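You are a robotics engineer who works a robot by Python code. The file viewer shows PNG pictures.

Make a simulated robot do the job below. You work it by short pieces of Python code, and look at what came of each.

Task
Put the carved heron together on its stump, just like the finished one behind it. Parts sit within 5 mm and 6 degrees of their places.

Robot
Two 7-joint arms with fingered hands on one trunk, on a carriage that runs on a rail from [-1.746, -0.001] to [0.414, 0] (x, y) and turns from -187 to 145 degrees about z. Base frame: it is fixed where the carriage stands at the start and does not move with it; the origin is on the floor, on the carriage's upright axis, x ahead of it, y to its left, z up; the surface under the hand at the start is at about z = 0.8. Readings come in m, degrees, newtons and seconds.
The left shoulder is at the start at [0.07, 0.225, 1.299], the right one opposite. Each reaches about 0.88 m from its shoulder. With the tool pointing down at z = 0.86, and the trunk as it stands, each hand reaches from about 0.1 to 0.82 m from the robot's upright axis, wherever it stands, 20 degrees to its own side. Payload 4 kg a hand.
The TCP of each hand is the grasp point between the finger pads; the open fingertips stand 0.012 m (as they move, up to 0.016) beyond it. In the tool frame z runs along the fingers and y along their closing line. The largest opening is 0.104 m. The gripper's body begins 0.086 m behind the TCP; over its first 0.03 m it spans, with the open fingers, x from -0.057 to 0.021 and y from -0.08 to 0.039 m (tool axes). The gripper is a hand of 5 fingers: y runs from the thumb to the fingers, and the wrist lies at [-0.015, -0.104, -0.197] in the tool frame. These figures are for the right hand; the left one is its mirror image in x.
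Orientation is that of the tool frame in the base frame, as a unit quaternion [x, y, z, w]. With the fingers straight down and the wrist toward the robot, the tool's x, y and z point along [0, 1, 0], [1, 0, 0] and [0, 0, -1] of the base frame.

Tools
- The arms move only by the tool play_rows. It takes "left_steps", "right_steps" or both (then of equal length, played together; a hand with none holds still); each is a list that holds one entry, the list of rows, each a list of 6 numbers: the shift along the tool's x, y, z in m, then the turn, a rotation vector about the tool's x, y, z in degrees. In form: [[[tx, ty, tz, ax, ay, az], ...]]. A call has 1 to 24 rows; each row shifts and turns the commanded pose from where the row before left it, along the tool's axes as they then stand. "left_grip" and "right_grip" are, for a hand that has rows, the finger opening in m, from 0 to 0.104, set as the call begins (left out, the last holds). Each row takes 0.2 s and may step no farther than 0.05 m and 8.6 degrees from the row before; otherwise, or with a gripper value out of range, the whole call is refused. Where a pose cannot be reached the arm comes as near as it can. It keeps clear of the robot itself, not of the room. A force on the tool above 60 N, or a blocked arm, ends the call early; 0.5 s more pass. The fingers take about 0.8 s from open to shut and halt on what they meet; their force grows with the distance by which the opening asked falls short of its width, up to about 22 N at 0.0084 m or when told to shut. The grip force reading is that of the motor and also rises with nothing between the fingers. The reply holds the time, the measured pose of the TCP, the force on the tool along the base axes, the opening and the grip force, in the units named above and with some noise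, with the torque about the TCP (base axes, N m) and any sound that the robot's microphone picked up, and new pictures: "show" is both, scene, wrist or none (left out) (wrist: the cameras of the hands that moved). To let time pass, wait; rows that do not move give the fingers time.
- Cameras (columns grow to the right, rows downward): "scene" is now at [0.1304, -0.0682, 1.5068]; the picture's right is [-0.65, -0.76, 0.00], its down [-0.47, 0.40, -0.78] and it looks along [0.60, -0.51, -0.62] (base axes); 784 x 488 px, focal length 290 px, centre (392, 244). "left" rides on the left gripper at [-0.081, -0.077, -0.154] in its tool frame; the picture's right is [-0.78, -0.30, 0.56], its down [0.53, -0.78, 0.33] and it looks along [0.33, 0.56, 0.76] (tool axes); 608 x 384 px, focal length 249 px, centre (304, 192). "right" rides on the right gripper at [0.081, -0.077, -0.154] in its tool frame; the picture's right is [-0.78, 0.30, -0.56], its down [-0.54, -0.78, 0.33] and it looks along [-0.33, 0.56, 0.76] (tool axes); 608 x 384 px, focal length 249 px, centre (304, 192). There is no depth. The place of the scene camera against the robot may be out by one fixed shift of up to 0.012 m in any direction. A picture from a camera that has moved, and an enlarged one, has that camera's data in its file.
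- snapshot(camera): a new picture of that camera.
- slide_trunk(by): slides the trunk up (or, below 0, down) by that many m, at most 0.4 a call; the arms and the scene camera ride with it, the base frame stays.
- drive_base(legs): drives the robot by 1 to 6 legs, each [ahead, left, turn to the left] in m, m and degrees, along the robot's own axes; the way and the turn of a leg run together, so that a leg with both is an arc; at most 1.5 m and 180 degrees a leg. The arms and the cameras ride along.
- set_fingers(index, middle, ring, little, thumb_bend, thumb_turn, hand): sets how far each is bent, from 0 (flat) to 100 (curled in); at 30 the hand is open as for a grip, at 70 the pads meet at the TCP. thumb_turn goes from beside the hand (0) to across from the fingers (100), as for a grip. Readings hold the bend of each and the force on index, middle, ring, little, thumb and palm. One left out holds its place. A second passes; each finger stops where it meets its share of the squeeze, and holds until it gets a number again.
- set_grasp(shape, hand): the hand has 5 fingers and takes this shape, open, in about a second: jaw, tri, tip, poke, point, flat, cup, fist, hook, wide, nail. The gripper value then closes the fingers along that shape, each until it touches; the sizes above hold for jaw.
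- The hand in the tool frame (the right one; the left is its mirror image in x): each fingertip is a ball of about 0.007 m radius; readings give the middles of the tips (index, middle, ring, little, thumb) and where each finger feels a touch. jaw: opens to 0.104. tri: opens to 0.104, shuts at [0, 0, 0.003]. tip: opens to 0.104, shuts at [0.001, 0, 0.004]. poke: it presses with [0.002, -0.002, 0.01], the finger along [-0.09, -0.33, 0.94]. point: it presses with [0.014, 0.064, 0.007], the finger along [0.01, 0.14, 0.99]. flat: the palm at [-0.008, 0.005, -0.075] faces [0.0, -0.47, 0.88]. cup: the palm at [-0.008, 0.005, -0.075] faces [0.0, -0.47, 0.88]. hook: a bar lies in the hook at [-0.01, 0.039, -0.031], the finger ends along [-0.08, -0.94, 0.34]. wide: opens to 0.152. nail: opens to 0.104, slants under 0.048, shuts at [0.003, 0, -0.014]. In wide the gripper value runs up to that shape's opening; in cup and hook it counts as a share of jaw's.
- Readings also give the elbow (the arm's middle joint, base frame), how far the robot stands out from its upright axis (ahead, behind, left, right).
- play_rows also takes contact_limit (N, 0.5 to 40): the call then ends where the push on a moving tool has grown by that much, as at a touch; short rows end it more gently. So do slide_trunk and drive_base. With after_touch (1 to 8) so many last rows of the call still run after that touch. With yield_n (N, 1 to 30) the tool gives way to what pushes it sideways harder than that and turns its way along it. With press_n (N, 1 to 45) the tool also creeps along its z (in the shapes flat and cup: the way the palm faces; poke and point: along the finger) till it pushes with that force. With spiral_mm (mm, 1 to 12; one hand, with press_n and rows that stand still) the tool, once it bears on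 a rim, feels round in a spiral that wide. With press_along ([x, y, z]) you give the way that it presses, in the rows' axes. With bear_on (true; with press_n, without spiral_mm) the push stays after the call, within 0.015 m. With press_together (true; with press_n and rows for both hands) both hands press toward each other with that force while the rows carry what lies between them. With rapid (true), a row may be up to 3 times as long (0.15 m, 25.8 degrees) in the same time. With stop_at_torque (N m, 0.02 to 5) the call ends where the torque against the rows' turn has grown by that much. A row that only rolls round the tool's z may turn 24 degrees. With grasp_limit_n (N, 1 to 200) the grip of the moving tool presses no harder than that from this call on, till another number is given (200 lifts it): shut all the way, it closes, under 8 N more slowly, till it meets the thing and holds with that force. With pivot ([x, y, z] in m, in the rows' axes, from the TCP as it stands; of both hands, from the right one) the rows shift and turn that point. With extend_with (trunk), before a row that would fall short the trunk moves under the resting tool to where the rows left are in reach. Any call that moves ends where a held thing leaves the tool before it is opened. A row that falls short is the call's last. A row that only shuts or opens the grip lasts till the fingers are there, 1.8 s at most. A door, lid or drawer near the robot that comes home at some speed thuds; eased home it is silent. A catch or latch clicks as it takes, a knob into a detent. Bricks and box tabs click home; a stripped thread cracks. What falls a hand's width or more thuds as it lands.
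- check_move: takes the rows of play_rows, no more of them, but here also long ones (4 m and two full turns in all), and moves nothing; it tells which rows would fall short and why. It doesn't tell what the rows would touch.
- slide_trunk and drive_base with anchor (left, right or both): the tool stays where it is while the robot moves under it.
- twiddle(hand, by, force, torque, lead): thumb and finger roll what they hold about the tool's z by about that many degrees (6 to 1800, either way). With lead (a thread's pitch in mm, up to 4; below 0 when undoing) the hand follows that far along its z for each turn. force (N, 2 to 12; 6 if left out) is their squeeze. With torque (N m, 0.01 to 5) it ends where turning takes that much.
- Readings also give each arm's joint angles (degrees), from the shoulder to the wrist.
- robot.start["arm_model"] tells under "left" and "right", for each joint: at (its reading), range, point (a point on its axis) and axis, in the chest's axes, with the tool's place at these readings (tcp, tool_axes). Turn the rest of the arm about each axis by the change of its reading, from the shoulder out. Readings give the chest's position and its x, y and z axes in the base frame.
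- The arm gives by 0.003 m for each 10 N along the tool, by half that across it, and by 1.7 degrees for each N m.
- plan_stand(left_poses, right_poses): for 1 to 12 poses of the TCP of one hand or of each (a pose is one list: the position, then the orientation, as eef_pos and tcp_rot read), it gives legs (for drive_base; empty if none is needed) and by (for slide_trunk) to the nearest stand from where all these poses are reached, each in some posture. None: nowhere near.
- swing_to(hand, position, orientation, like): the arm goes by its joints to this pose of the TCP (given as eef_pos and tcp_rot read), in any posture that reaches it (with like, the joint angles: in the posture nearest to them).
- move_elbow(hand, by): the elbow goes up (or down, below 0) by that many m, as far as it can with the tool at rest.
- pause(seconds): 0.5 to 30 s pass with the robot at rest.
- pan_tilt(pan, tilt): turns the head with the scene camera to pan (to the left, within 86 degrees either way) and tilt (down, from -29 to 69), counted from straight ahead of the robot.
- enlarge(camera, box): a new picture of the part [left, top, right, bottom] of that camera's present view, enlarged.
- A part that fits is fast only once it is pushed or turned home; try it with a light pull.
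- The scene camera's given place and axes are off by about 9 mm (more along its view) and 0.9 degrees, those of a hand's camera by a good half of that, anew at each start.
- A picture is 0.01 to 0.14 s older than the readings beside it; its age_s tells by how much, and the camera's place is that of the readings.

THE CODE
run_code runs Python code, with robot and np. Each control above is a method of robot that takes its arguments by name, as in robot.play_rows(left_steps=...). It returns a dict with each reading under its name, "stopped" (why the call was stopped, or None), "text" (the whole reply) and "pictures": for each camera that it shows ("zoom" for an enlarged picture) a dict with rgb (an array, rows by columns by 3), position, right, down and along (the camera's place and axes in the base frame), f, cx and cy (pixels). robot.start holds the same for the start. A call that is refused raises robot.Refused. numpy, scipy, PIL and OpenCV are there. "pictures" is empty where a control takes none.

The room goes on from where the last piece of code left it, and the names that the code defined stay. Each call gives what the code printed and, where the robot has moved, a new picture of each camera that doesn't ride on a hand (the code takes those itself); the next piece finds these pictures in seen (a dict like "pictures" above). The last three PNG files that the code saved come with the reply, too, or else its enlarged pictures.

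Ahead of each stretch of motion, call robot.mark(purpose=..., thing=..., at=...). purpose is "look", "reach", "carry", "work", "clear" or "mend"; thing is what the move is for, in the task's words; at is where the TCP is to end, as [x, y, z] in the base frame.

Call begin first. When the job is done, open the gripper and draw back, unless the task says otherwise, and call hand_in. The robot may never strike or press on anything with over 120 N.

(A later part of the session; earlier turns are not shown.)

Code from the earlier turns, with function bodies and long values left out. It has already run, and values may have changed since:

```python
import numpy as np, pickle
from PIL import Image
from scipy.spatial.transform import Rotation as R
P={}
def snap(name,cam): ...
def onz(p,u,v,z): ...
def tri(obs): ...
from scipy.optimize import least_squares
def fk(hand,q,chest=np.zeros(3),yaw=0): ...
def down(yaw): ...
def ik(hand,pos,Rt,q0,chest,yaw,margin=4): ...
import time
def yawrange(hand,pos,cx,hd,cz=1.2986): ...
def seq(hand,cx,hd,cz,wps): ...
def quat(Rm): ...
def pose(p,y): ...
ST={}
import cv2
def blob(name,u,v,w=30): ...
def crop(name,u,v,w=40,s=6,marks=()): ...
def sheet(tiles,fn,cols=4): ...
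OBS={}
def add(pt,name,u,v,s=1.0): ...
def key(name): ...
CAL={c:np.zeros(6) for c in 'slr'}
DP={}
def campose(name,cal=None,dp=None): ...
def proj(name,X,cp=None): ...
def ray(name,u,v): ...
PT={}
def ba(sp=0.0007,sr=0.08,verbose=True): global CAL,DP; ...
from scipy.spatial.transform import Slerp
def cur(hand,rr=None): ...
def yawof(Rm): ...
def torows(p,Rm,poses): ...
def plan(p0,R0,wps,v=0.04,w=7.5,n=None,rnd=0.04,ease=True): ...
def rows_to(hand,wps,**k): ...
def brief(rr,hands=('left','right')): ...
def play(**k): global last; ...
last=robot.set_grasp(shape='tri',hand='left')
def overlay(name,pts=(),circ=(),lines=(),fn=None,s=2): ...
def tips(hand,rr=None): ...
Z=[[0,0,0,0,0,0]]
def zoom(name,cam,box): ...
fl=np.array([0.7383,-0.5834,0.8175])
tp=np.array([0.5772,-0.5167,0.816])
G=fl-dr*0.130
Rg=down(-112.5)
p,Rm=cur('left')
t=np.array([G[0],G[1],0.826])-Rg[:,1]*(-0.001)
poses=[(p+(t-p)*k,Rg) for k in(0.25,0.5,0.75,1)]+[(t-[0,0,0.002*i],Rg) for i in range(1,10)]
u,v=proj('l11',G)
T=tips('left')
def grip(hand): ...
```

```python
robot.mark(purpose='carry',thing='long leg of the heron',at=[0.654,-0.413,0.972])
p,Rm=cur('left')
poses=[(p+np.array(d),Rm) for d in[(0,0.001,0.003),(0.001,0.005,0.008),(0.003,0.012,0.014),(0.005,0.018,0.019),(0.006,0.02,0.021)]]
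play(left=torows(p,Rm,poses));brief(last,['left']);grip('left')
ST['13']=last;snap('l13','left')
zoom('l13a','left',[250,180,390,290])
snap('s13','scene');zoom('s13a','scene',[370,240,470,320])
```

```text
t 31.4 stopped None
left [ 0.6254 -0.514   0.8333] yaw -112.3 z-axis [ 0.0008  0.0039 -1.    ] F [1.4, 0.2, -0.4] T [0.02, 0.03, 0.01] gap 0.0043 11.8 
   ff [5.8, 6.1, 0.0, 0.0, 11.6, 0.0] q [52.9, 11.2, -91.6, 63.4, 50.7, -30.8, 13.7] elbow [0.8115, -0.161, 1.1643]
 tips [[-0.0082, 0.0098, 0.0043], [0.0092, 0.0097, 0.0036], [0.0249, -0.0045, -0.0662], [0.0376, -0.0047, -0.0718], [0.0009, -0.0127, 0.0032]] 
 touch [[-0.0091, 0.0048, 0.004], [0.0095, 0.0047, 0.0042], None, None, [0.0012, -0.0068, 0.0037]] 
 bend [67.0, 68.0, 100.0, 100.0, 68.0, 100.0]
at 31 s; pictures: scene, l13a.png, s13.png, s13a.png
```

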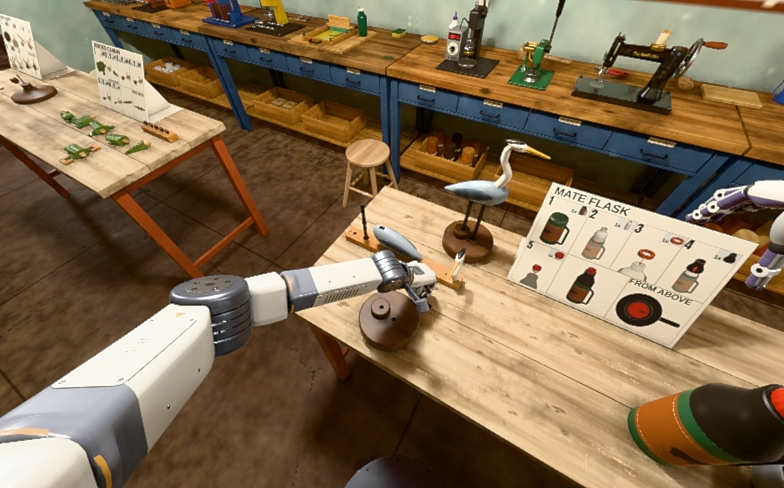

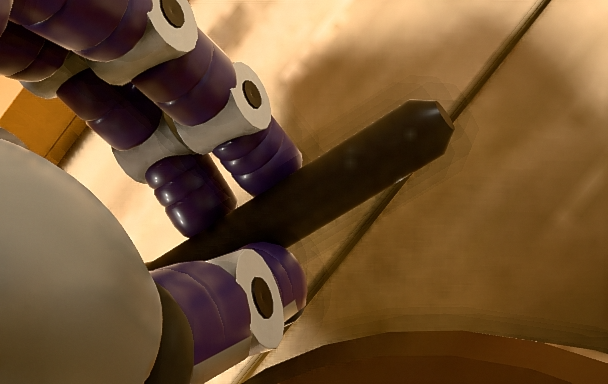

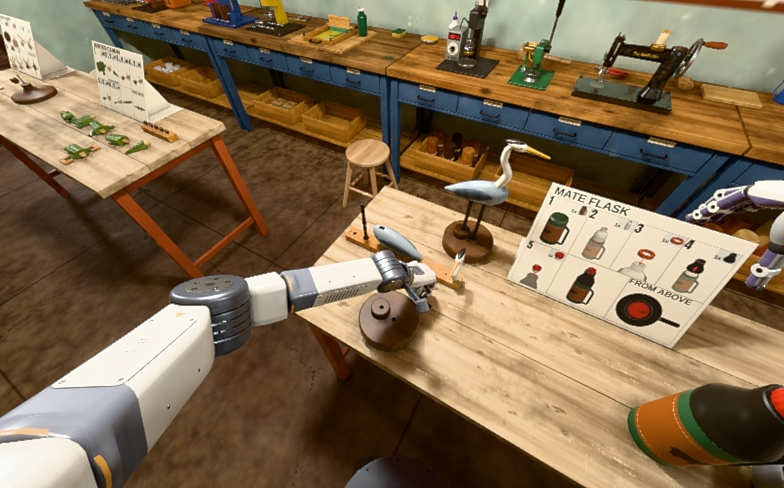

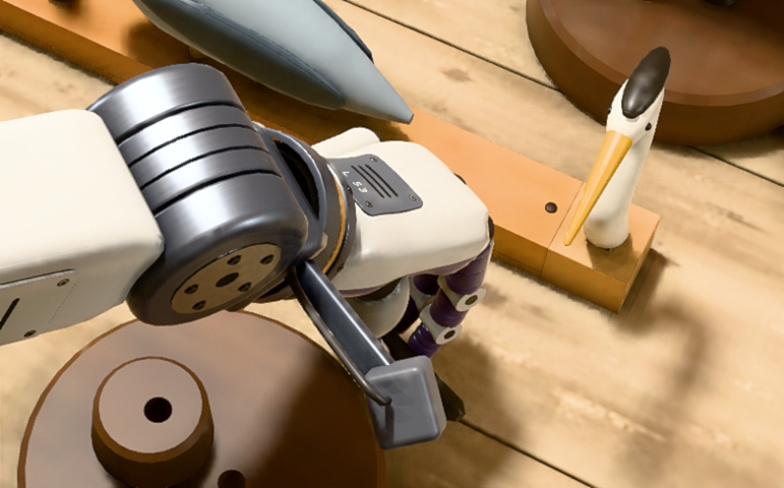

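```python
add('kneeT','l9c',358,209,1.5);add('kneeT','s9b',415,286,2)
add('topT','s9b',547,427,2.5);add('topT','l10a',465,133,2);add('topT','l11a',483,104,2)
add('knob','s13a',*blob('s13a',157,409,30)[:2],0.6);add('dotn','s13a',551,207.5,1);add('dotn','l12',252,152,0.7);add('beak','s13a',569,243,2)
ZP={'kneeT':(0.8085,0.0005),'topT':(0.8076,0.001),'tabnear':(0.80,0.002),'tabfar':(0.80,0.002)}
for c in 'slr': CAL[c]=np.r_[CAL[c][:6],0,0]
def campose(name,cal=None,dp=None):
    cal=cal or CAL; dp=DP if dp is None else dp
    p=P[name];c,k=key(name)
    Rc=np.stack([p['right'],p['down'],p['along']],1)
    U,_,Vt=np.linalg.svd(Rc);Rc=U@Vt
    o=np.array(p['position'])+Rc@cal[c][:3]
    if c=='s':
        h=np.radians(0 if int(k[1:])<3 else -60.6)
        o=o+R.from_rotvec([0,0,h]).apply(cal['sh'])
    Rn=Rc@R.from_rotvec(cal[c][3:6]).as_matrix()
    if k in dp:
        o=o+dp[k][:3];Rn=R.from_rotvec(dp[k][3:]).as_matrix()@Rn
    return o,Rn,cal[c][6],cal[c][7]
def proj(name,X,cp=None):
    o,Rn,fs,k1=cp or campose(name);p=P[name]
    d=(np.array(X)-o)@Rn;x=d[...,:2]/d[...,2:]
    x=x*(1+fs+k1*np.minimum((x**2).sum(-1,keepdims=True),3))
    return np.array([p['cx'],p['cy']])+p['f']*x
def ray(name,u,v):
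    o,Rn,fs,k1=campose(name);p=P[name]
    xd=np.array([(u-p['cx'])/p['f'],(v-p['cy'])/p['f']]);x=xd.copy()
    for _ in range(5): x=xd/(1+fs+k1*(x@x))
    d=Rn@np.r_[x,1];return o,d/np.linalg.norm(d)
def overlay(name,pts=(),circ=(),lines=(),fn=None,s=2):
    a=np.array(Image.fromarray(P[name]['rgb']).resize((P[name]['rgb'].shape[1]*s,P[name]['rgb'].shape[0]*s),Image.BICUBIC))
    o=campose(name)[0]
    for X in pts:
        u,v=proj(name,X)*s;cv2.drawMarker(a,(int(u),int(v)),(0,255,0),cv2.MARKER_CROSS,12,1)
    for X,rad in circ:
        d=np.array(X)-o;d/=np.linalg.norm(d);e1=np.cross(d,[0.3,0.5,0.1]);e1/=np.linalg.norm(e1);e2=np.cross(d,e1)
        th=np.linspace(0,2*np.pi,40)[:,None]
        cv2.polylines(a,[(proj(name,X+rad*(np.cos(th)*e1+np.sin(th)*e2))*s).round().astype(np.int32)],True,(0,255,255),1)
    for Ls in lines:
        cv2.polylines(a,[(proj(name,np.array(Ls))*s).round().astype(np.int32)],False,(255,0,255),1)
    if fn: Image.fromarray(a).save(fn)
    return a
def ba(sp=0.0007,sr=0.08,sf=0.01,sk=0.005,verbose=True,show=None):
    global CAL,DP
    pts=[k for k in OBS if len({key(n)[1] for n in OBS[k]})>=2]
    names=sorted({n for k in pts for n in OBS[k]}); ks=sorted({key(n)[1] for n in names})
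    X0=[PT[k] if k in PT else tri([(n,o[0],o[1]) for n,o in OBS[k].items()])[0] for k in pts]
    x0=np.r_[CAL['s'],CAL['l'],CAL['r'],CAL['sh'],np.concatenate([DP.get(k,np.zeros(6)) for k in ks]),np.concatenate(X0)]
    by={n:[(i,OBS[k][n]) for i,k in enumerate(pts) if n in OBS[k]] for n in names}
    by={n:(np.array([i for i,_ in v]),np.array([o for _,o in v])) for n,v in by.items()}
    N0=27;N1=N0+6*len(ks)
    def un(x):
        cal={'s':x[:8],'l':x[8:16],'r':x[16:24],'sh':x[24:27]}
        dp={k:x[N0+6*i:N0+6+6*i] for i,k in enumerate(ks)}
        return cal,dp,x[N1:].reshape(-1,3)
    memo={}
    def f(x):
        cal,dp,X=un(x);res=[];cache={}
        for n in names:
            c,k=key(n)
            if k not in cache:
                h=(k,cal[c].tobytes(),cal['sh'].tobytes(),dp[k].tobytes())
                if h not in memo: memo[h]=campose(n,cal,dp)
                cache[k]=memo[h]
            i,o=by[n]
            res.append(((proj(n,X[i],cache[k])-o[:,:2])/o[:,2:3]).ravel())
        res.append(np.r_[cal['s'][:3]/[0.006,0.006,0.012],cal['s'][3:6]/np.radians(0.7),cal['sh']/0.005,cal['s'][6]/sf,cal['s'][7]/sk])
        for c in 'lr': res.append(np.r_[cal[c][:3]/[0.0035,0.0035,0.008],cal[c][3:6]/np.radians(0.45),cal[c][6]/sf,cal[c][7]/sk])
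        for k in ks: res.append(np.r_[dp[k][:3]/sp,dp[k][3:]/np.radians(sr)])
        res.append([(X[pts.index(k),2]-z)/s for k,(z,s) in ZP.items()])
        return np.concatenate(res)
    s=least_squares(f,x0,loss='soft_l1',f_scale=2,x_scale=0.001,max_nfev=15,ftol=1e-4)
    CAL,dp,X=un(s.x);DP.update(dp)
    C=np.linalg.inv(s.jac.T@s.jac);sd=np.sqrt(np.diag(C))
    for i,k in enumerate(pts): PT[k]=X[i]
    if verbose:
        print('cost',s.cost,len(s.fun)-len(s.x))
        for j,c in enumerate('slr'): print(c,CAL[c][:3]*1000,np.degrees(CAL[c][3:6]),CAL[c][6:],'sd',np.round(sd[8*j:8*j+3]*1000,1),sd[8*j+6:8*j+8])
        print('sh',CAL['sh']*1000)
        for k in ks:
            if np.abs(DP[k][:3]).max()>0.0007 or np.abs(DP[k][3:]).max()>np.radians(0.08): print(k,np.round(DP[k][:3]*1000,1),np.round(np.degrees(DP[k][3:]),2))
        for i,k in enumerate(pts):
            e={n:round(float(np.linalg.norm(proj(n,X[i])-o[:2])),1) for n,o in OBS[k].items()}
            e={n:v for n,v in e.items() if v>2.5*OBS[k][n][2]}
            if show is None or k in show or e: print(k,X[i],np.round(sd[N1+3*i:][:3]*1000,1),e)
t0=time.time();ba();print(time.time()-t0)
```

```text
cost 48.68264774628844 281
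s [-6.9031 -3.7718 12.863 ] [-0.7988 -0.8806 -0.3314] [-0.0024 -0.0015] sd [2.6 3.6 4.7] [0.0041 0.0028]
l [-0.2662  0.6157 16.0613] [ 0.6155  0.5985 -0.1458] [-0.0006  0.0004] sd [1.3 1.3 2.1] [0.0042 0.0032]
r [-2.6312  0.2607  5.059 ] [ 0.0239  0.0883 -0.7454] [0.0008 0.0001] sd [1.8 1.6 3.1] [0.0054 0.0029]
sh [0.3334 1.9944 1.0016]
knob [ 0.6917 -0.4165  0.8656] [0.9 0.8 1.7] {}
low [ 0.6538 -0.4132  0.8407] [0.9 0.8 1.7] {}
ltop [ 0.9194 -0.6179  1.0052] [1.3 1.2 1.8] {}
stop [ 0.8745 -0.6182  0.9801] [1.2 1.1 1.7] {}
tail [ 0.6697 -0.6189  0.8494] [1.1 1.1 1.9] {}
beak [ 0.5642 -0.5315  0.939 ] [1.  0.9 1.9] {}
dotn [ 0.5925 -0.618   0.8297] [1.  1.  1.7] {}
dotl [ 0.9367 -0.6183  0.8288] [1.5 1.3 2.1] {}
rackA [ 0.944  -0.5964  0.8285] [1.3 1.1 1.9] {}
rackB [ 0.5459 -0.5976  0.8267] [1.1 1.2 2.2] {'l4n': 8.0}
rackC [ 0.5449 -0.641   0.8274] [1.1 1.2 2.2] {}
tabfar [ 0.9738 -0.9066  0.801 ] [2.2 2.7 1.9] {'l9': 3.6}
tabnear [ 0.9725 -0.3103  0.7999] [1.8 1.4 1.7] {}
postbl [ 0.4292 -0.7058  0.8083] [1.3 2.2 3. ] {}
posttl [ 0.4298 -0.8546  1.0678] [1.5 3.1 2.6] {}
ftail [ 0.6893 -0.778   1.0002] [2.1 4.4 4. ] {}
fbeak [ 0.4657 -0.7751  1.1767] [1.4 2.6 2.2] {}
rackD [ 0.9431 -0.6395  0.8309] [1.7 1.3 3.3] {}
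hFF [ 0.8195 -0.6239  0.914 ] [1.1 1.1 1.7] {}
hRF [ 0.8018 -0.6237  0.9153] [1.1 1.1 1.7] {}
hRN [ 0.8018 -0.6121  0.9151] [1.1 1.  1.7] {}
hFN [ 0.8195 -0.6122  0.9141] [1.1 1.1 1.7] {}
ffootS [ 0.6071 -0.7786  0.8686] [2.  3.3 4.2] {}
ffootL [ 0.5682 -0.7778  0.8449] [1.9 3.5 4.5] {}
rhole [ 0.9199 -0.6187  0.8279] [2.6 1.9 4.2] {}
kneeT [ 0.6476 -0.5463  0.8085] [1.  1.  0.5] {}
topT [ 0.5771 -0.5167  0.8077] [1.1 1.3 1. ] {}
8.038371086120605
at 31 s; pictures: none, as the robot has not moved
```

```python
def side(phi,hand='left'):
    c,s=np.cos(np.radians(phi)),np.sin(np.radians(phi))
    z=np.array([c,s,0]);x=np.array([0,0,-1.]) if hand=='left' else np.array([0,0,1.]);y=np.cross(z,x)
    return np.stack([x,y,z],1)
def simq(hand,poses):
    q=np.array(last[hand+'_joint angles']);ch=np.array(last['chest position']);out=[]
    for pp,Rr in poses:
        q,e=ik(hand,pp,Rr,q,ch,-60.8,margin=2);out.append((q,e))
    return out
def clear_report(hand,poses,extra,obst):
    for k,(X,rad) in obst.items():
        d=min(np.min(np.linalg.norm(np.array(extra)@Rr.T+pp-X,axis=1)) for pp,Rr in poses);print('  ',k,round(d-rad,3),end='')
    print()
p,Rm=cur('left')
for phi in(-135,-150,-165):
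    Rs=side(phi);Rmid=Slerp([0,1],R.from_matrix([Rm,Rs]))(0.12).as_matrix()
    poses=plan(p,Rm,[(p+[0.005,0.012,0.06],Rm),((0.645,-0.47,0.97),Rmid),((0.654,-0.42,1.045),Slerp([0,1],R.from_matrix([Rm,Rs]))(0.8).as_matrix()),((0.654,-0.413,1.02),Rs)],v=0.035)
    o=simq('left',poses+[(np.array([0.654,-0.413,0.97]),Rs)])
    pts=fk('left',o[-1][0],np.array(last['chest position']),-60.8)[2]
    print(phi,len(poses),np.round(o[-1][0]),max(e for _,e in o),'elbow',pts[3],'wrist',pts[5])
    rows=torows(p,Rm,poses)
    print(robot.check_move(left_steps=[rows+[[0.05,0,0,0,0,0]]])['text'][:300])
print(np.array([np.r_[pp,pp+Rr@[0.153,0,0.004]] for pp,Rr in poses]))
```

```text
-135 19 [  9.  33. -56.  92.  59.  23.  60.] 4.934024629725471e-06 elbow [0.8116 0.0817 1.0781] wrist [ 0.7197 -0.1997  0.9549]
every row is in reach
left fingertips at the last pose, as now bent (base frame): [[0.658, -0.422, 0.977], [0.658, -0.422, 0.96], [0.698, -0.363, 0.944], [0.701, -0.359, 0.932], [0.643, -0.406, 0.968]]
-150 19 [ -4.   7. -10.  85. 107. -43. -14.] 9.598404295644689e-06 elbow [0.6665 0.0692 1.0296] wrist [ 0.7727 -0.2239  0.955 ]
every row is in reach
left fingertips at the last pose, as now bent (base frame): [[0.655, -0.423, 0.978], [0.655, -0.423, 0.961], [0.709, -0.376, 0.944], [0.713, -0.373, 0.932], [0.645, -0.403, 0.969]]
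-165 18 [  5.   9. -11.  75. 106. -60. -13.] 7.412078047160435e-06 elbow [0.7025 0.0273 1.0347] wrist [ 0.8176 -0.2611  0.955 ]
every row is in reach
left fingertips at the last pose, as now bent (base frame): [[0.652, -0.423, 0.978], [0.652, -0.423, 0.961], [0.717, -0.392, 0.945], [0.721, -0.39, 0.933], [0.648, -0.402, 0.969]]
[[ 0.6263 -0.5117  0.8447  0.7679 -0.5697  0.8406]
 [ 0.6284 -0.5068  0.8691  0.77   -0.5647  0.865 ]
 [ 0.6322 -0.498   0.9008  0.7741 -0.5551  0.8939]
 [ 0.6376 -0.4861  0.9313  0.7799 -0.5397  0.9135]
 [ 0.6426 -0.4748  0.9577  0.7843 -0.5248  0.9289]
 [ 0.6455 -0.4664  0.9749  0.785  -0.5113  0.9308]
 [ 0.6467 -0.4606  0.9841  0.7816 -0.4999  0.9235]
 [ 0.6477 -0.4551  0.9924  0.7758 -0.4889  0.9158]
 [ 0.6487 -0.4496  1.0006  0.7681 -0.4781  0.9091]
 [ 0.6497 -0.4442  1.0088  0.7584 -0.4675  0.9036]
 [ 0.6506 -0.4387  1.017   0.747  -0.4573  0.8995]
 [ 0.6516 -0.4332  1.0252  0.734  -0.4475  0.897 ]
 [ 0.6526 -0.4277  1.0334  0.7198 -0.4383  0.8963]
 [ 0.6535 -0.4226  1.0393  0.7043 -0.4299  0.8952]
 [ 0.6539 -0.4187  1.0382  0.6876 -0.4233  0.8889]
 [ 0.654  -0.4159  1.0302  0.67   -0.4184  0.878 ]
 [ 0.654  -0.4139  1.0233  0.6565 -0.4153  0.8702]
 [ 0.654  -0.413   1.02    0.6501 -0.414   0.867 ]]
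at 31 s; pictures: scene
```

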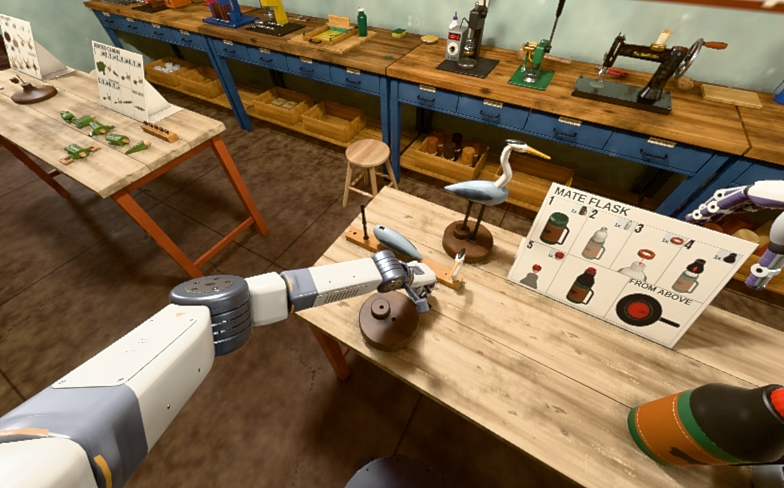

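```python
Rs=side(-160);sl=Slerp([0,1],R.from_matrix([Rm,Rs]))
H=np.array([PT['low'][0],PT['low'][1],1.013])-Rs@[0,-0.001,0.0045]
poses=plan(p,Rm,[(p+[0.005,0.012,0.06],Rm),((0.645,-0.47,0.975),sl(0.12).as_matrix()),((H[0]-0.002,-0.418,1.055),sl(0.8).as_matrix()),(H+[0,0,0.025],Rs),(H,Rs)],v=0.035,w=7)
print(np.array([pp+Rr@[0.153,0,0.004] for pp,Rr in poses])[-8:],len(poses))
rows=torows(p,Rm,poses)
c=robot.check_move(left_steps=[rows])['text']
if c.startswith('every'):
    play(left=rows);brief(last,['left']);grip('left')
    ST['14']=last;snap('l14','left');snap('s14','scene')
    zoom('l14a','left',[250,180,390,290])
    u,v=proj('s14',[0.654,-0.413,0.93]);zoom('s14a','scene',[u-55,v-42,u+55,v+42])
else: print(c)
```

```text
[[ 0.7337 -0.4418  0.9057]
 [ 0.7206 -0.4334  0.9057]
 [ 0.7066 -0.4261  0.9056]
 [ 0.6916 -0.4207  0.9015]
 [ 0.6761 -0.4172  0.8939]
 [ 0.6602 -0.4147  0.887 ]
 [ 0.6546 -0.4139  0.8716]
 [ 0.6546 -0.4139  0.86  ]] 20
t 35.8 stopped None
left [ 0.6579 -0.4119  1.0134] yaw -70.3 z-axis [-0.9414 -0.3373  0.0047] F [-0.6, -0.2, 0.1] T [0.02, -0.01, 0.03] gap 0.0043 12.0 
   ff [5.3, 6.8, 0.0, 0.0, 11.9, 0.0] q [10.8, 29.9, -38.1, 87.3, 138.9, -32.9, -21.3] elbow [0.8087, 0.0639, 1.0775]
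 tips [[-0.0073, 0.0089, 0.0036], [0.0078, 0.0089, 0.0042], [0.0249, -0.0045, -0.0662], [0.0376, -0.0047, -0.0718], [0.0009, -0.0127, 0.0032]] 
 touch [[-0.0081, 0.0051, 0.0049], [0.0084, 0.0047, 0.0039], None, None, [0.001, -0.0071, 0.0043]] 
 bend [68.0, 68.0, 100.0, 100.0, 68.0, 100.0]
at 36 s; pictures: scene, s14.png, l14a.png, s14a.png
```

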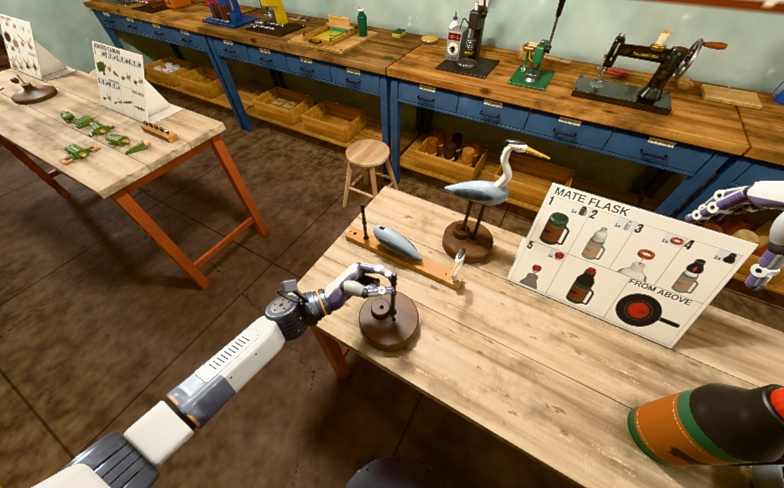

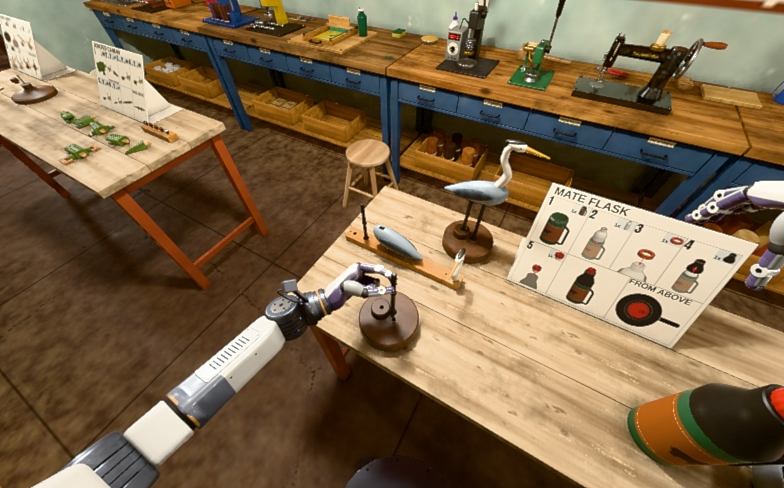

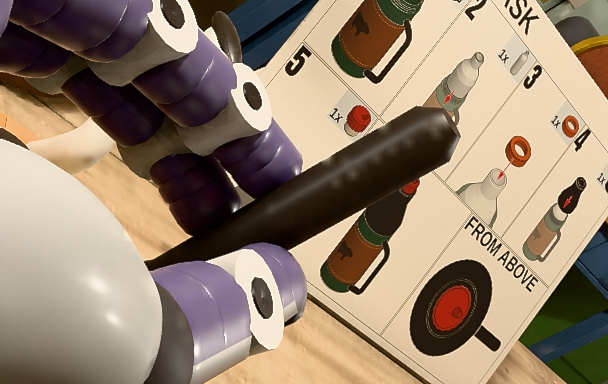

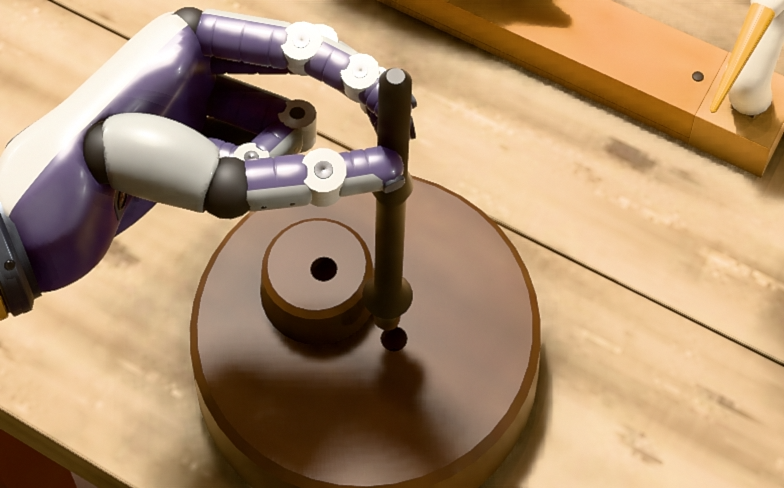

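```python
def bright(name,g=0.55):
    a=(255*(P[name]['rgb']/255.)**g).astype(np.uint8);Image.fromarray(a).save(name+'_b.png');return a
def enh(a,g=0.55): return (255*(a/255.)**g).astype(np.uint8)
u,v=proj('s14',[0.654,-0.413,0.865]);zoom('s14b','scene',[u-32,v-20,u+32,v+20]);bright('s14b')
print(blob('s14a',324,269),proj('s14a',PT['knob']),proj('s14a',PT['low']))
top,e=tri([('s14a',395.5,76.5),('l14a',452,123)]);print(top,e)
p,Rm=cur('left');print('top in tool',Rm.T@(top-p))
print(snap('l14','left')['position'])
zoom('l14b','left',[100,250,300,384]);bright('l14b')
```

```text
(np.float64(323.88), np.float64(269.19), 516) [323.314  268.5968] [393.4537 338.2747]
[ 0.6509 -0.4111  1.0591] [0.0002 0.0002]
top in tool [-0.0457 -0.003   0.0065]
[ 0.7768 -0.2859  1.0944]
at 36 s; pictures: l14.png, l14b.png, l14b_b.png
```

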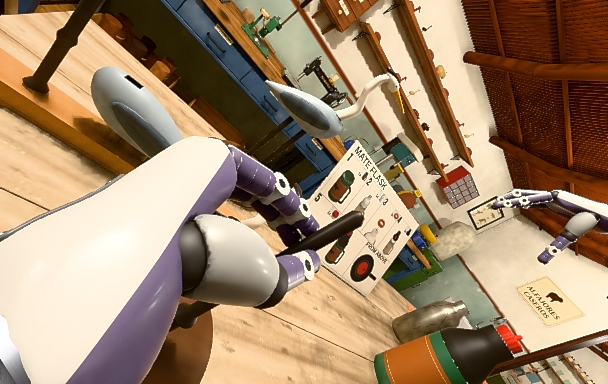

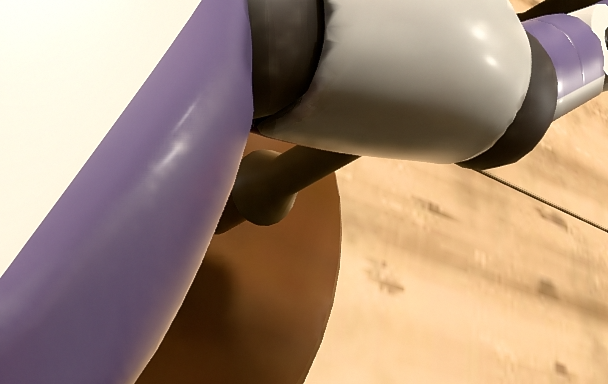

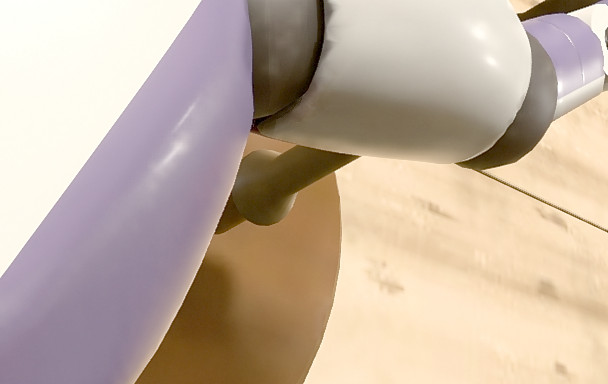

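```python
zoom('l14c','left',[150,280,250,345])
def circle3(c,ax,rad,n=36):
    ax=np.array(ax,float)/np.linalg.norm(ax);e1=np.cross(ax,[0.3,0.9,0.1]);e1/=np.linalg.norm(e1);e2=np.cross(ax,e1)
    th=np.linspace(0,2*np.pi,n+1)[:,None];return np.array(c)+rad*(np.cos(th)*e1+np.sin(th)*e2)
def leglines(flare,top,knee=0.098):
    ax=(top-flare)/np.linalg.norm(top-flare)
    return [circle3(flare,ax,0.0098),circle3(flare-ax*0.019,ax,0.005),circle3(flare-ax*0.022,ax,0.0035),circle3(top,ax,0.0035),circle3(flare+ax*knee,ax,0.008)]
f0,e=tri([('s14a',388,296),('l14b',263,188)]);print(f0,e,np.linalg.norm(top-f0))
a=enh(overlay('s14b',lines=leglines(f0,top)+[circle3(PT['low'],[0,0,1],0.006)],s=1));b=enh(overlay('l14c',lines=leglines(f0,top),s=1))
sheet([a,b,enh(P['s14b']['rgb']),enh(P['l14c']['rgb'])],'sh.png',2)
```

```text
[ 0.6554 -0.4115  0.8844] [0.0001 0.0001] 0.17475207222029393
at 36 s; pictures: l14c.png, sh.png
```

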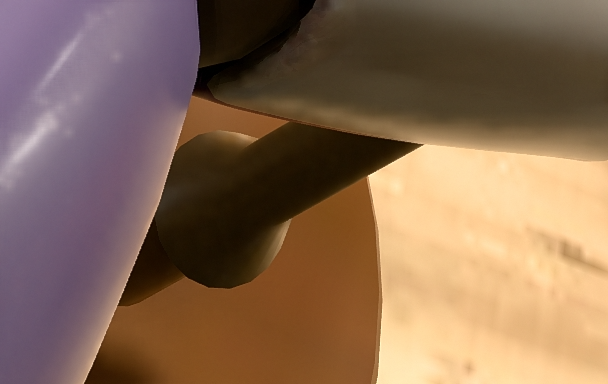

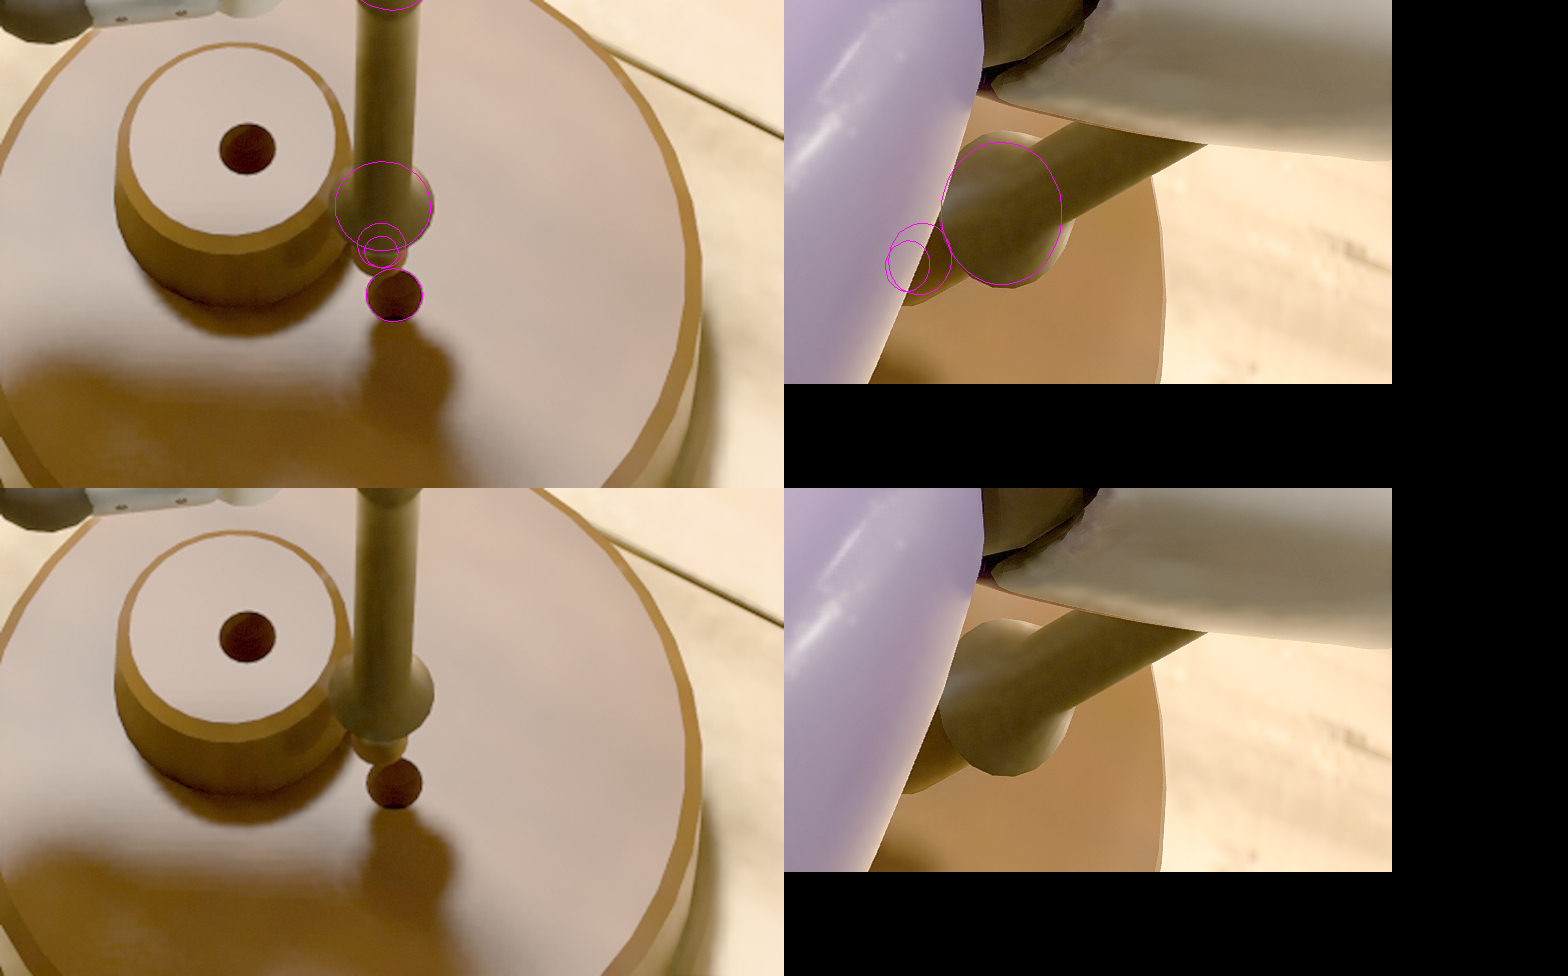

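```python
f0,e=tri([('s14b',381.5,205),('l14c',223,209)]);print(f0,e)
p,Rm=cur('left');fl_t=Rm.T@(f0-p);top_t=Rm.T@(top-p);ax_t=(fl_t-top_t)/np.linalg.norm(fl_t-top_t);peg_t=fl_t+ax_t*0.024
print(fl_t,top_t,peg_t)
def upright(Rm,ax_t):
    a=Rm@ax_t;b=np.array([0,0,-1.]);c=np.cross(a,b)
    return R.from_rotvec(c/np.linalg.norm(c)*np.arctan2(np.linalg.norm(c),a@b)).as_matrix()@Rm
hole=onz('s14b',394.5,295,PT['low'][2]);print(hole,PT['low'])
Rt=upright(Rm,ax_t);t=hole+[0,0,0.004]-Rt@peg_t
play(left=rows_to('left',[(t,Rt)],n=4));brief(last,['left'])
p,Rm=cur('left');print('peg',p+Rm@peg_t,'axis',Rm@ax_t)
ST['15']=last
u,v=proj('s14',[0.654,-0.413,0.865]);zoom('s15b','scene',[u-32,v-20,u+32,v+20]);zoom('l15c','left',[150,280,250,345])
def leglines(flare,top,knee=0.098):
    ax=(top-flare)/np.linalg.norm(top-flare)
    return [circle3(flare,ax,0.0105),circle3(flare-ax*0.021,ax,0.0055),circle3(flare-ax*0.024,ax,0.0035),circle3(top,ax,0.0035),circle3(flare+ax*knee,ax,0.008)]
L=leglines(p+Rm@fl_t,p+Rm@top_t)+[circle3(hole,[0,0,1],0.006)]
sheet([enh(overlay('s15b',lines=L,s=1)),enh(overlay('l15c',lines=L,s=1)),enh(P['s15b']['rgb']),enh(P['l15c']['rgb'])],'sh.png',2)
```

```text
[ 0.6554 -0.4113  0.8853] [0.0002 0.0002]
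[ 0.1281 -0.0017  0.0016] [-0.0457 -0.003   0.0065] [ 0.1521 -0.0015  0.0009]
[ 0.6536 -0.4131  0.8407] [ 0.6538 -0.4132  0.8407]
t 37.0 stopped None
left [ 0.6595 -0.4138  0.9958] yaw -70.5 z-axis [-0.9421 -0.3346  0.0204] F [0.5, 0.0, 0.0] T [0.01, 0.0, 0.0] gap 0.0043 11.8 
   ff [5.5, 6.3, 0.0, 0.0, 11.6, 0.0] q [10.3, 27.4, -36.8, 82.8, 139.6, -36.3, -23.7] elbow [0.7984, 0.057, 1.0704]
peg [ 0.6549 -0.4128  0.8438] axis [ 0.0079  0.0018 -1.    ]
at 37 s; pictures: scene, s15b.png, l15c.png, sh.png
```

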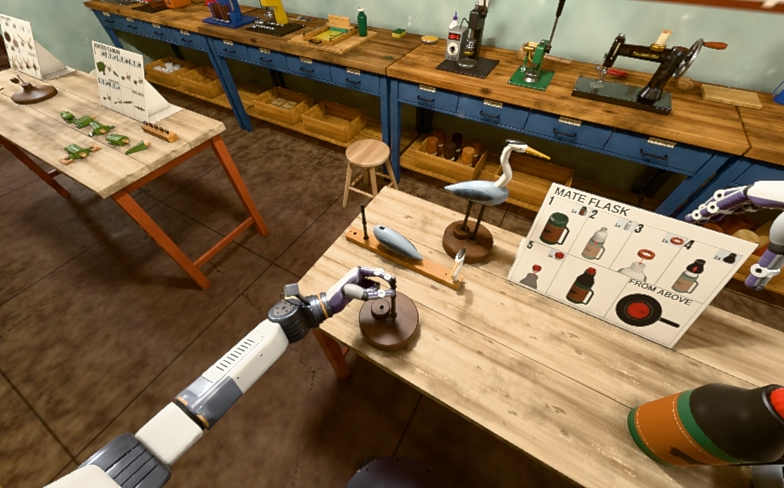

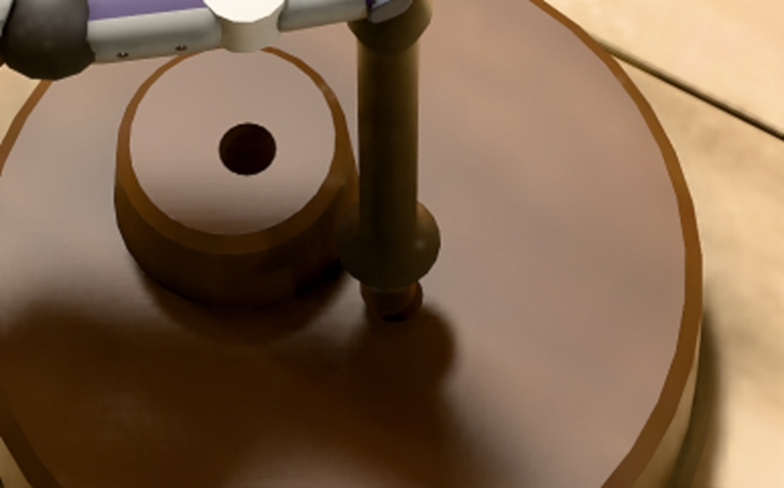

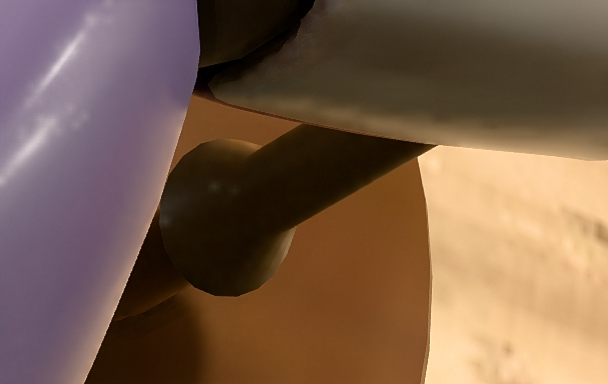

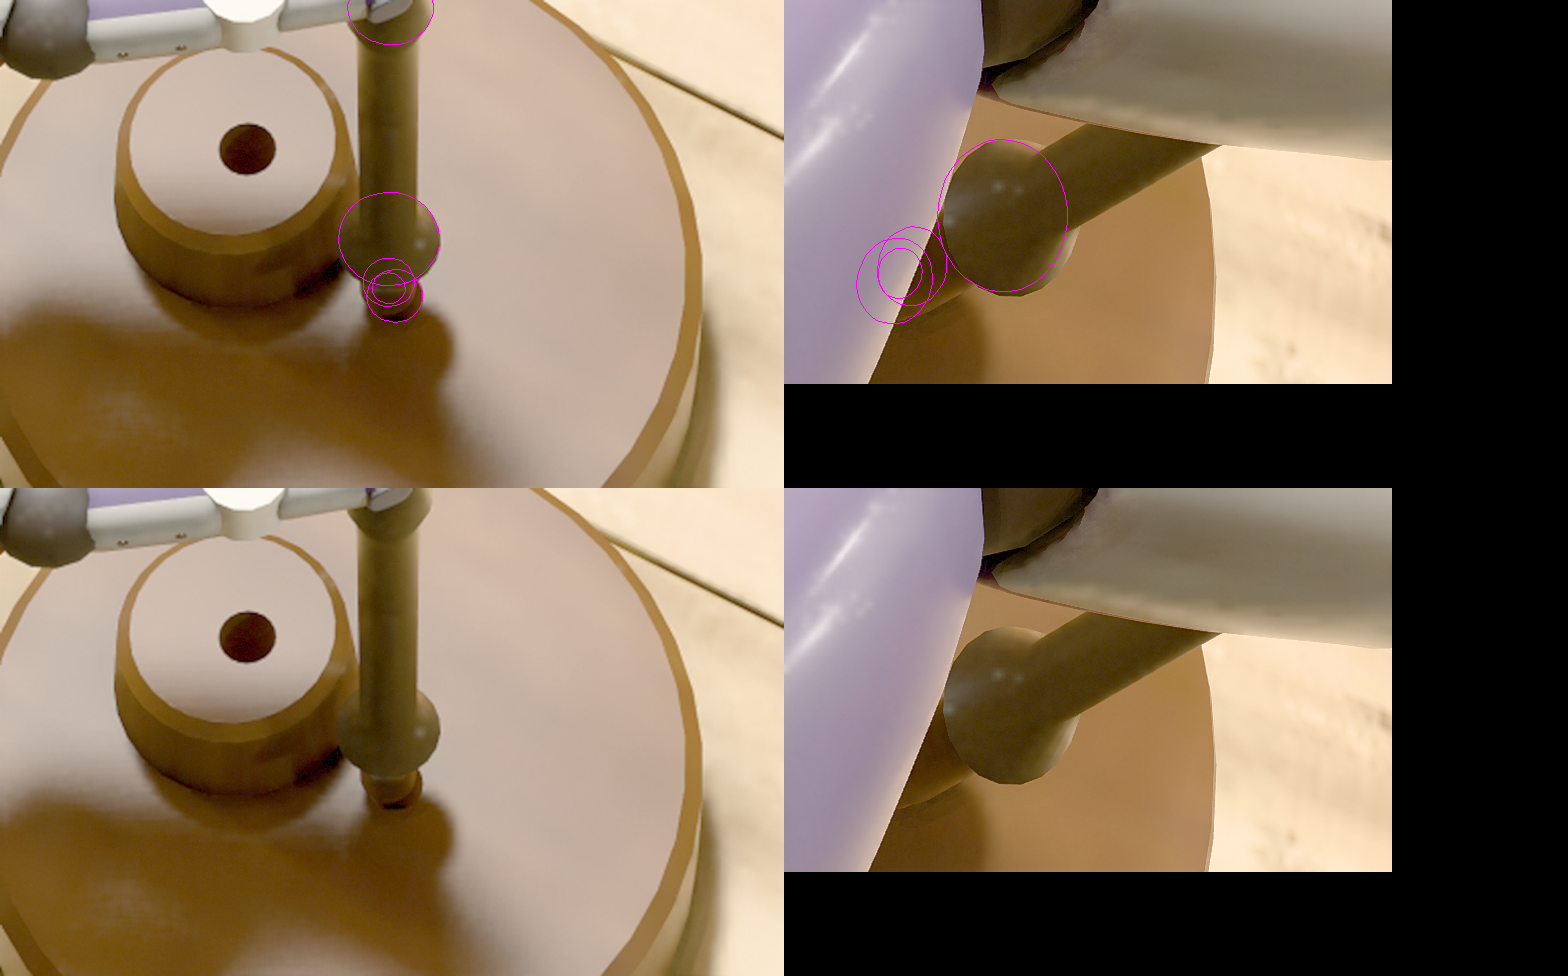

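```python
p,Rm=cur('left')
d=np.array([-0.0011,-0.0009,0])
poses=[(p+d+[0,0,-0.001],Rm)]+[(p+d+[0,0,-0.001-0.003*i],Rm) for i in range(1,12)]
play(left=torows(p,Rm,poses),contact_limit=4);brief(last,['left']);grip('left')
p,Rm=cur('left');print('flare',p+Rm@fl_t)
ST['16']=last
u,v=proj('s14',[0.654,-0.413,0.93]);zoom('s16a','scene',[u-55,v-42,u+55,v+42]);zoom('l16c','left',[150,280,250,345]);bright('s16a')
```

```text
t 39.8 stopped stopped in row 12 (left hand): the force on the tool changed by as much as was asked; the commanded pose now lies on the row's line, as far along as the tool got
left [ 0.6574 -0.4155  0.9675] yaw -70.5 z-axis [-0.9421 -0.3346  0.0204] F [0.6, -0.6, 0.9] T [-0.03, 0.0, 0.02] gap 0.0046 12.0 
   ff [4.9, 6.7, 0.0, 0.0, 11.3, 0.0] q [10.0, 24.0, -35.3, 76.5, 139.4, -40.3, -27.4] elbow [0.7818, 0.0501, 1.0626]
 tips [[-0.0101, 0.0092, 0.0044], [0.01, 0.009, 0.0036], [0.0249, -0.0045, -0.0662], [0.0376, -0.0047, -0.0718], [-0.0013, -0.0118, 0.0032]] 
 touch [[-0.0098, 0.0054, 0.0038], [0.0092, 0.0048, 0.0035], None, None, [-0.0005, -0.0072, 0.0046]] 
 bend [68.0, 68.0, 100.0, 100.0, 68.0, 100.0]
flare [ 0.6526 -0.4145  0.8395]
at 40 s; pictures: scene, s16a.png, l16c.png, s16a_b.png
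```

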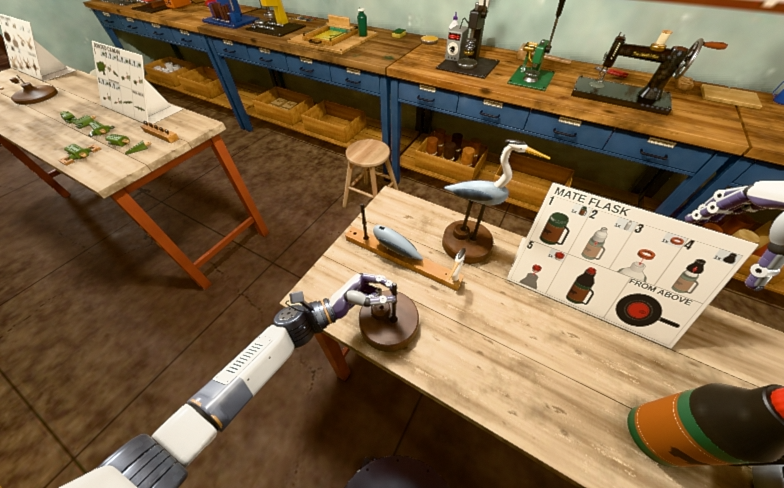

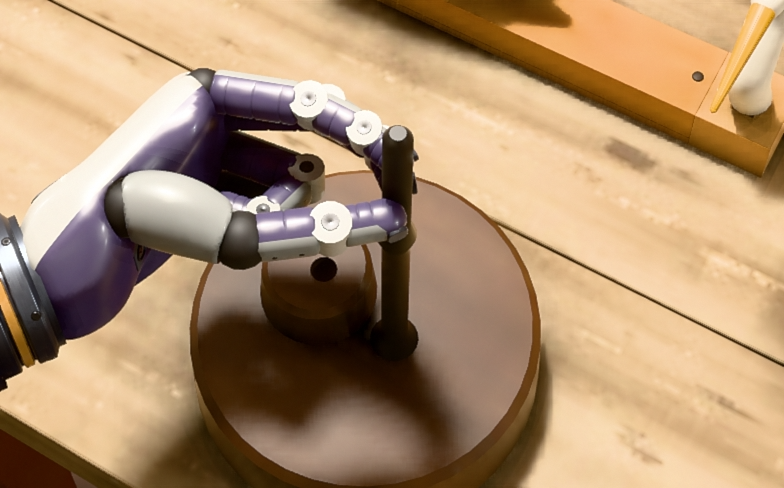

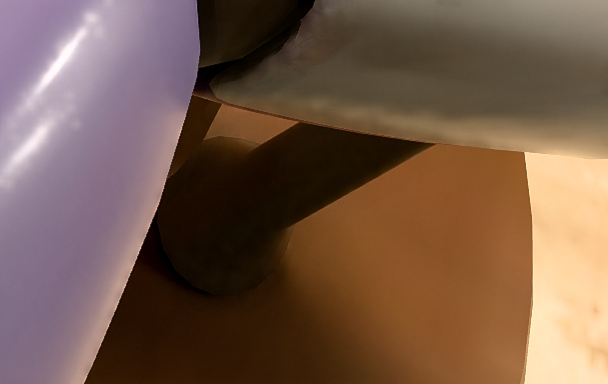

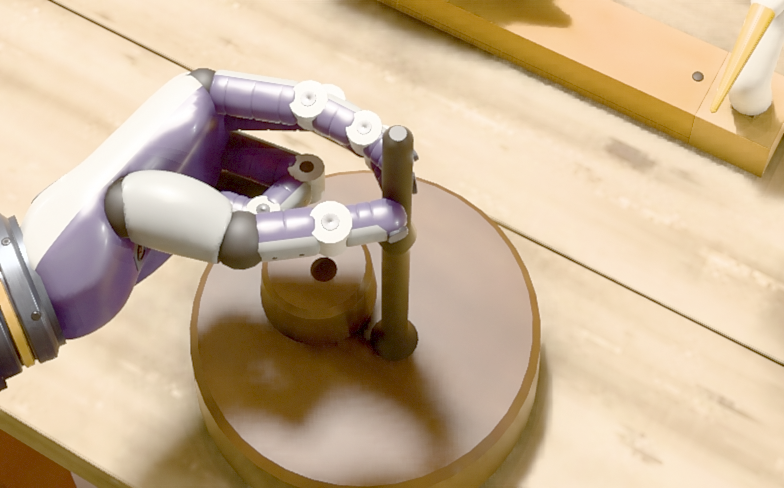

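```python
zoom('l16a','left',[250,180,390,290])
print('top',tri([('s16a',397.5,133),('l16a',452,125)]))
print('short knee',tri([('s4r',272.5,215),('l9b',175,179),('r2b',310,110),('s2r',303,163)]))
print('short foot',tri([('s4r',283.5,303),('l9b',279,260),('r2b',267.5,114),('l6b',552,238)]))
print('flask top',tri([('l14',514,338),('s14',783,400)]),onz('s14',657,432,0.8))
p,Rm=cur('left')
for zz in(0.95,0.945):
  for phi in(-98,-110):
    Rs=side(phi);g=np.array([0.8742,-0.6178,zz])-Rs@[0,-0.001,0.004]
    poses=plan(p,Rm,[(p-Rm[:,2]*0.05+[0,0,0.01],Rm),(g-Rs[:,2]*0.07+[0,0,0.01],Rs),(g,Rs)],v=0.035)
    print(zz,phi,robot.check_move(left_steps=[torows(p,Rm,poses)])['text'][:400])
    print(simq('left',poses)[-1])
```

```text
top (array([ 0.6519, -0.4143,  1.0153]), array([0.0004, 0.0004]))
short knee (array([ 0.8744, -0.6179,  0.904 ]), array([0.0004, 0.0006, 0.0002, 0.0004]))
short foot (array([ 0.8745, -0.6182,  0.8311]), array([0.0003, 0.0002, 0.0004, 0.0007]))
flask top (array([ 0.0685, -0.4708,  1.1031]), array([0.0005, 0.0005])) [ 0.0353 -0.4862  0.8   ]
0.95 -98 left hand would fall short: row 11 (row 11: the arm would meet the robot's body; short by 0.006 m and 2.0 degrees; another posture of the arm reaches the last pose; with extend_with the robot looks for a place from which the rows are in reach)
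left fingertips at the last pose, as now bent (base frame): [[0.886, -0.618, 0.961], [0.886, -0.618, 0.942], [0.882, -0.547, 0.926], [0.882, -0.542, 0.914],
(array([ 39.3957, -18.9344,  55.1729,  29.4233, 114.246 , -34.6652,
       -79.6899]), np.float64(3.6759774853338256e-05))
0.95 -110 every row is in reach
left fingertips at the last pose, as now bent (base frame): [[0.885, -0.62, 0.961], [0.885, -0.62, 0.942], [0.897, -0.55, 0.926], [0.898, -0.545, 0.914], [0.866, -0.612, 0.952]]
(array([ 39.9943, -10.9847,  43.3775,  23.6687, 107.2317, -37.2436,
       -63.4433]), np.float64(2.6521523734753465e-05))
0.945 -98 every row is in reach
left fingertips at the last pose, as now bent (base frame): [[0.886, -0.618, 0.956], [0.886, -0.618, 0.937], [0.882, -0.547, 0.921], [0.882, -0.542, 0.909], [0.865, -0.614, 0.947]]
(array([ 40.645 , -18.0086,  58.8848,  26.2045, 112.7685, -36.403 ,
       -81.7592]), np.float64(3.2758629394335004e-05))
0.945 -110 every row is in reach
left fingertips at the last pose, as now bent (base frame): [[0.885, -0.62, 0.956], [0.885, -0.62, 0.937], [0.897, -0.55, 0.921], [0.897, -0.545, 0.909], [0.866, -0.612, 0.947]]
(array([ 41.7926,  -9.9035,  47.8518,  19.0805, 105.9524, -38.975 ,
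       -66.9618]), np.float64(6.178144916758892e-05))
at 40 s; pictures: scene, l16a.png
```

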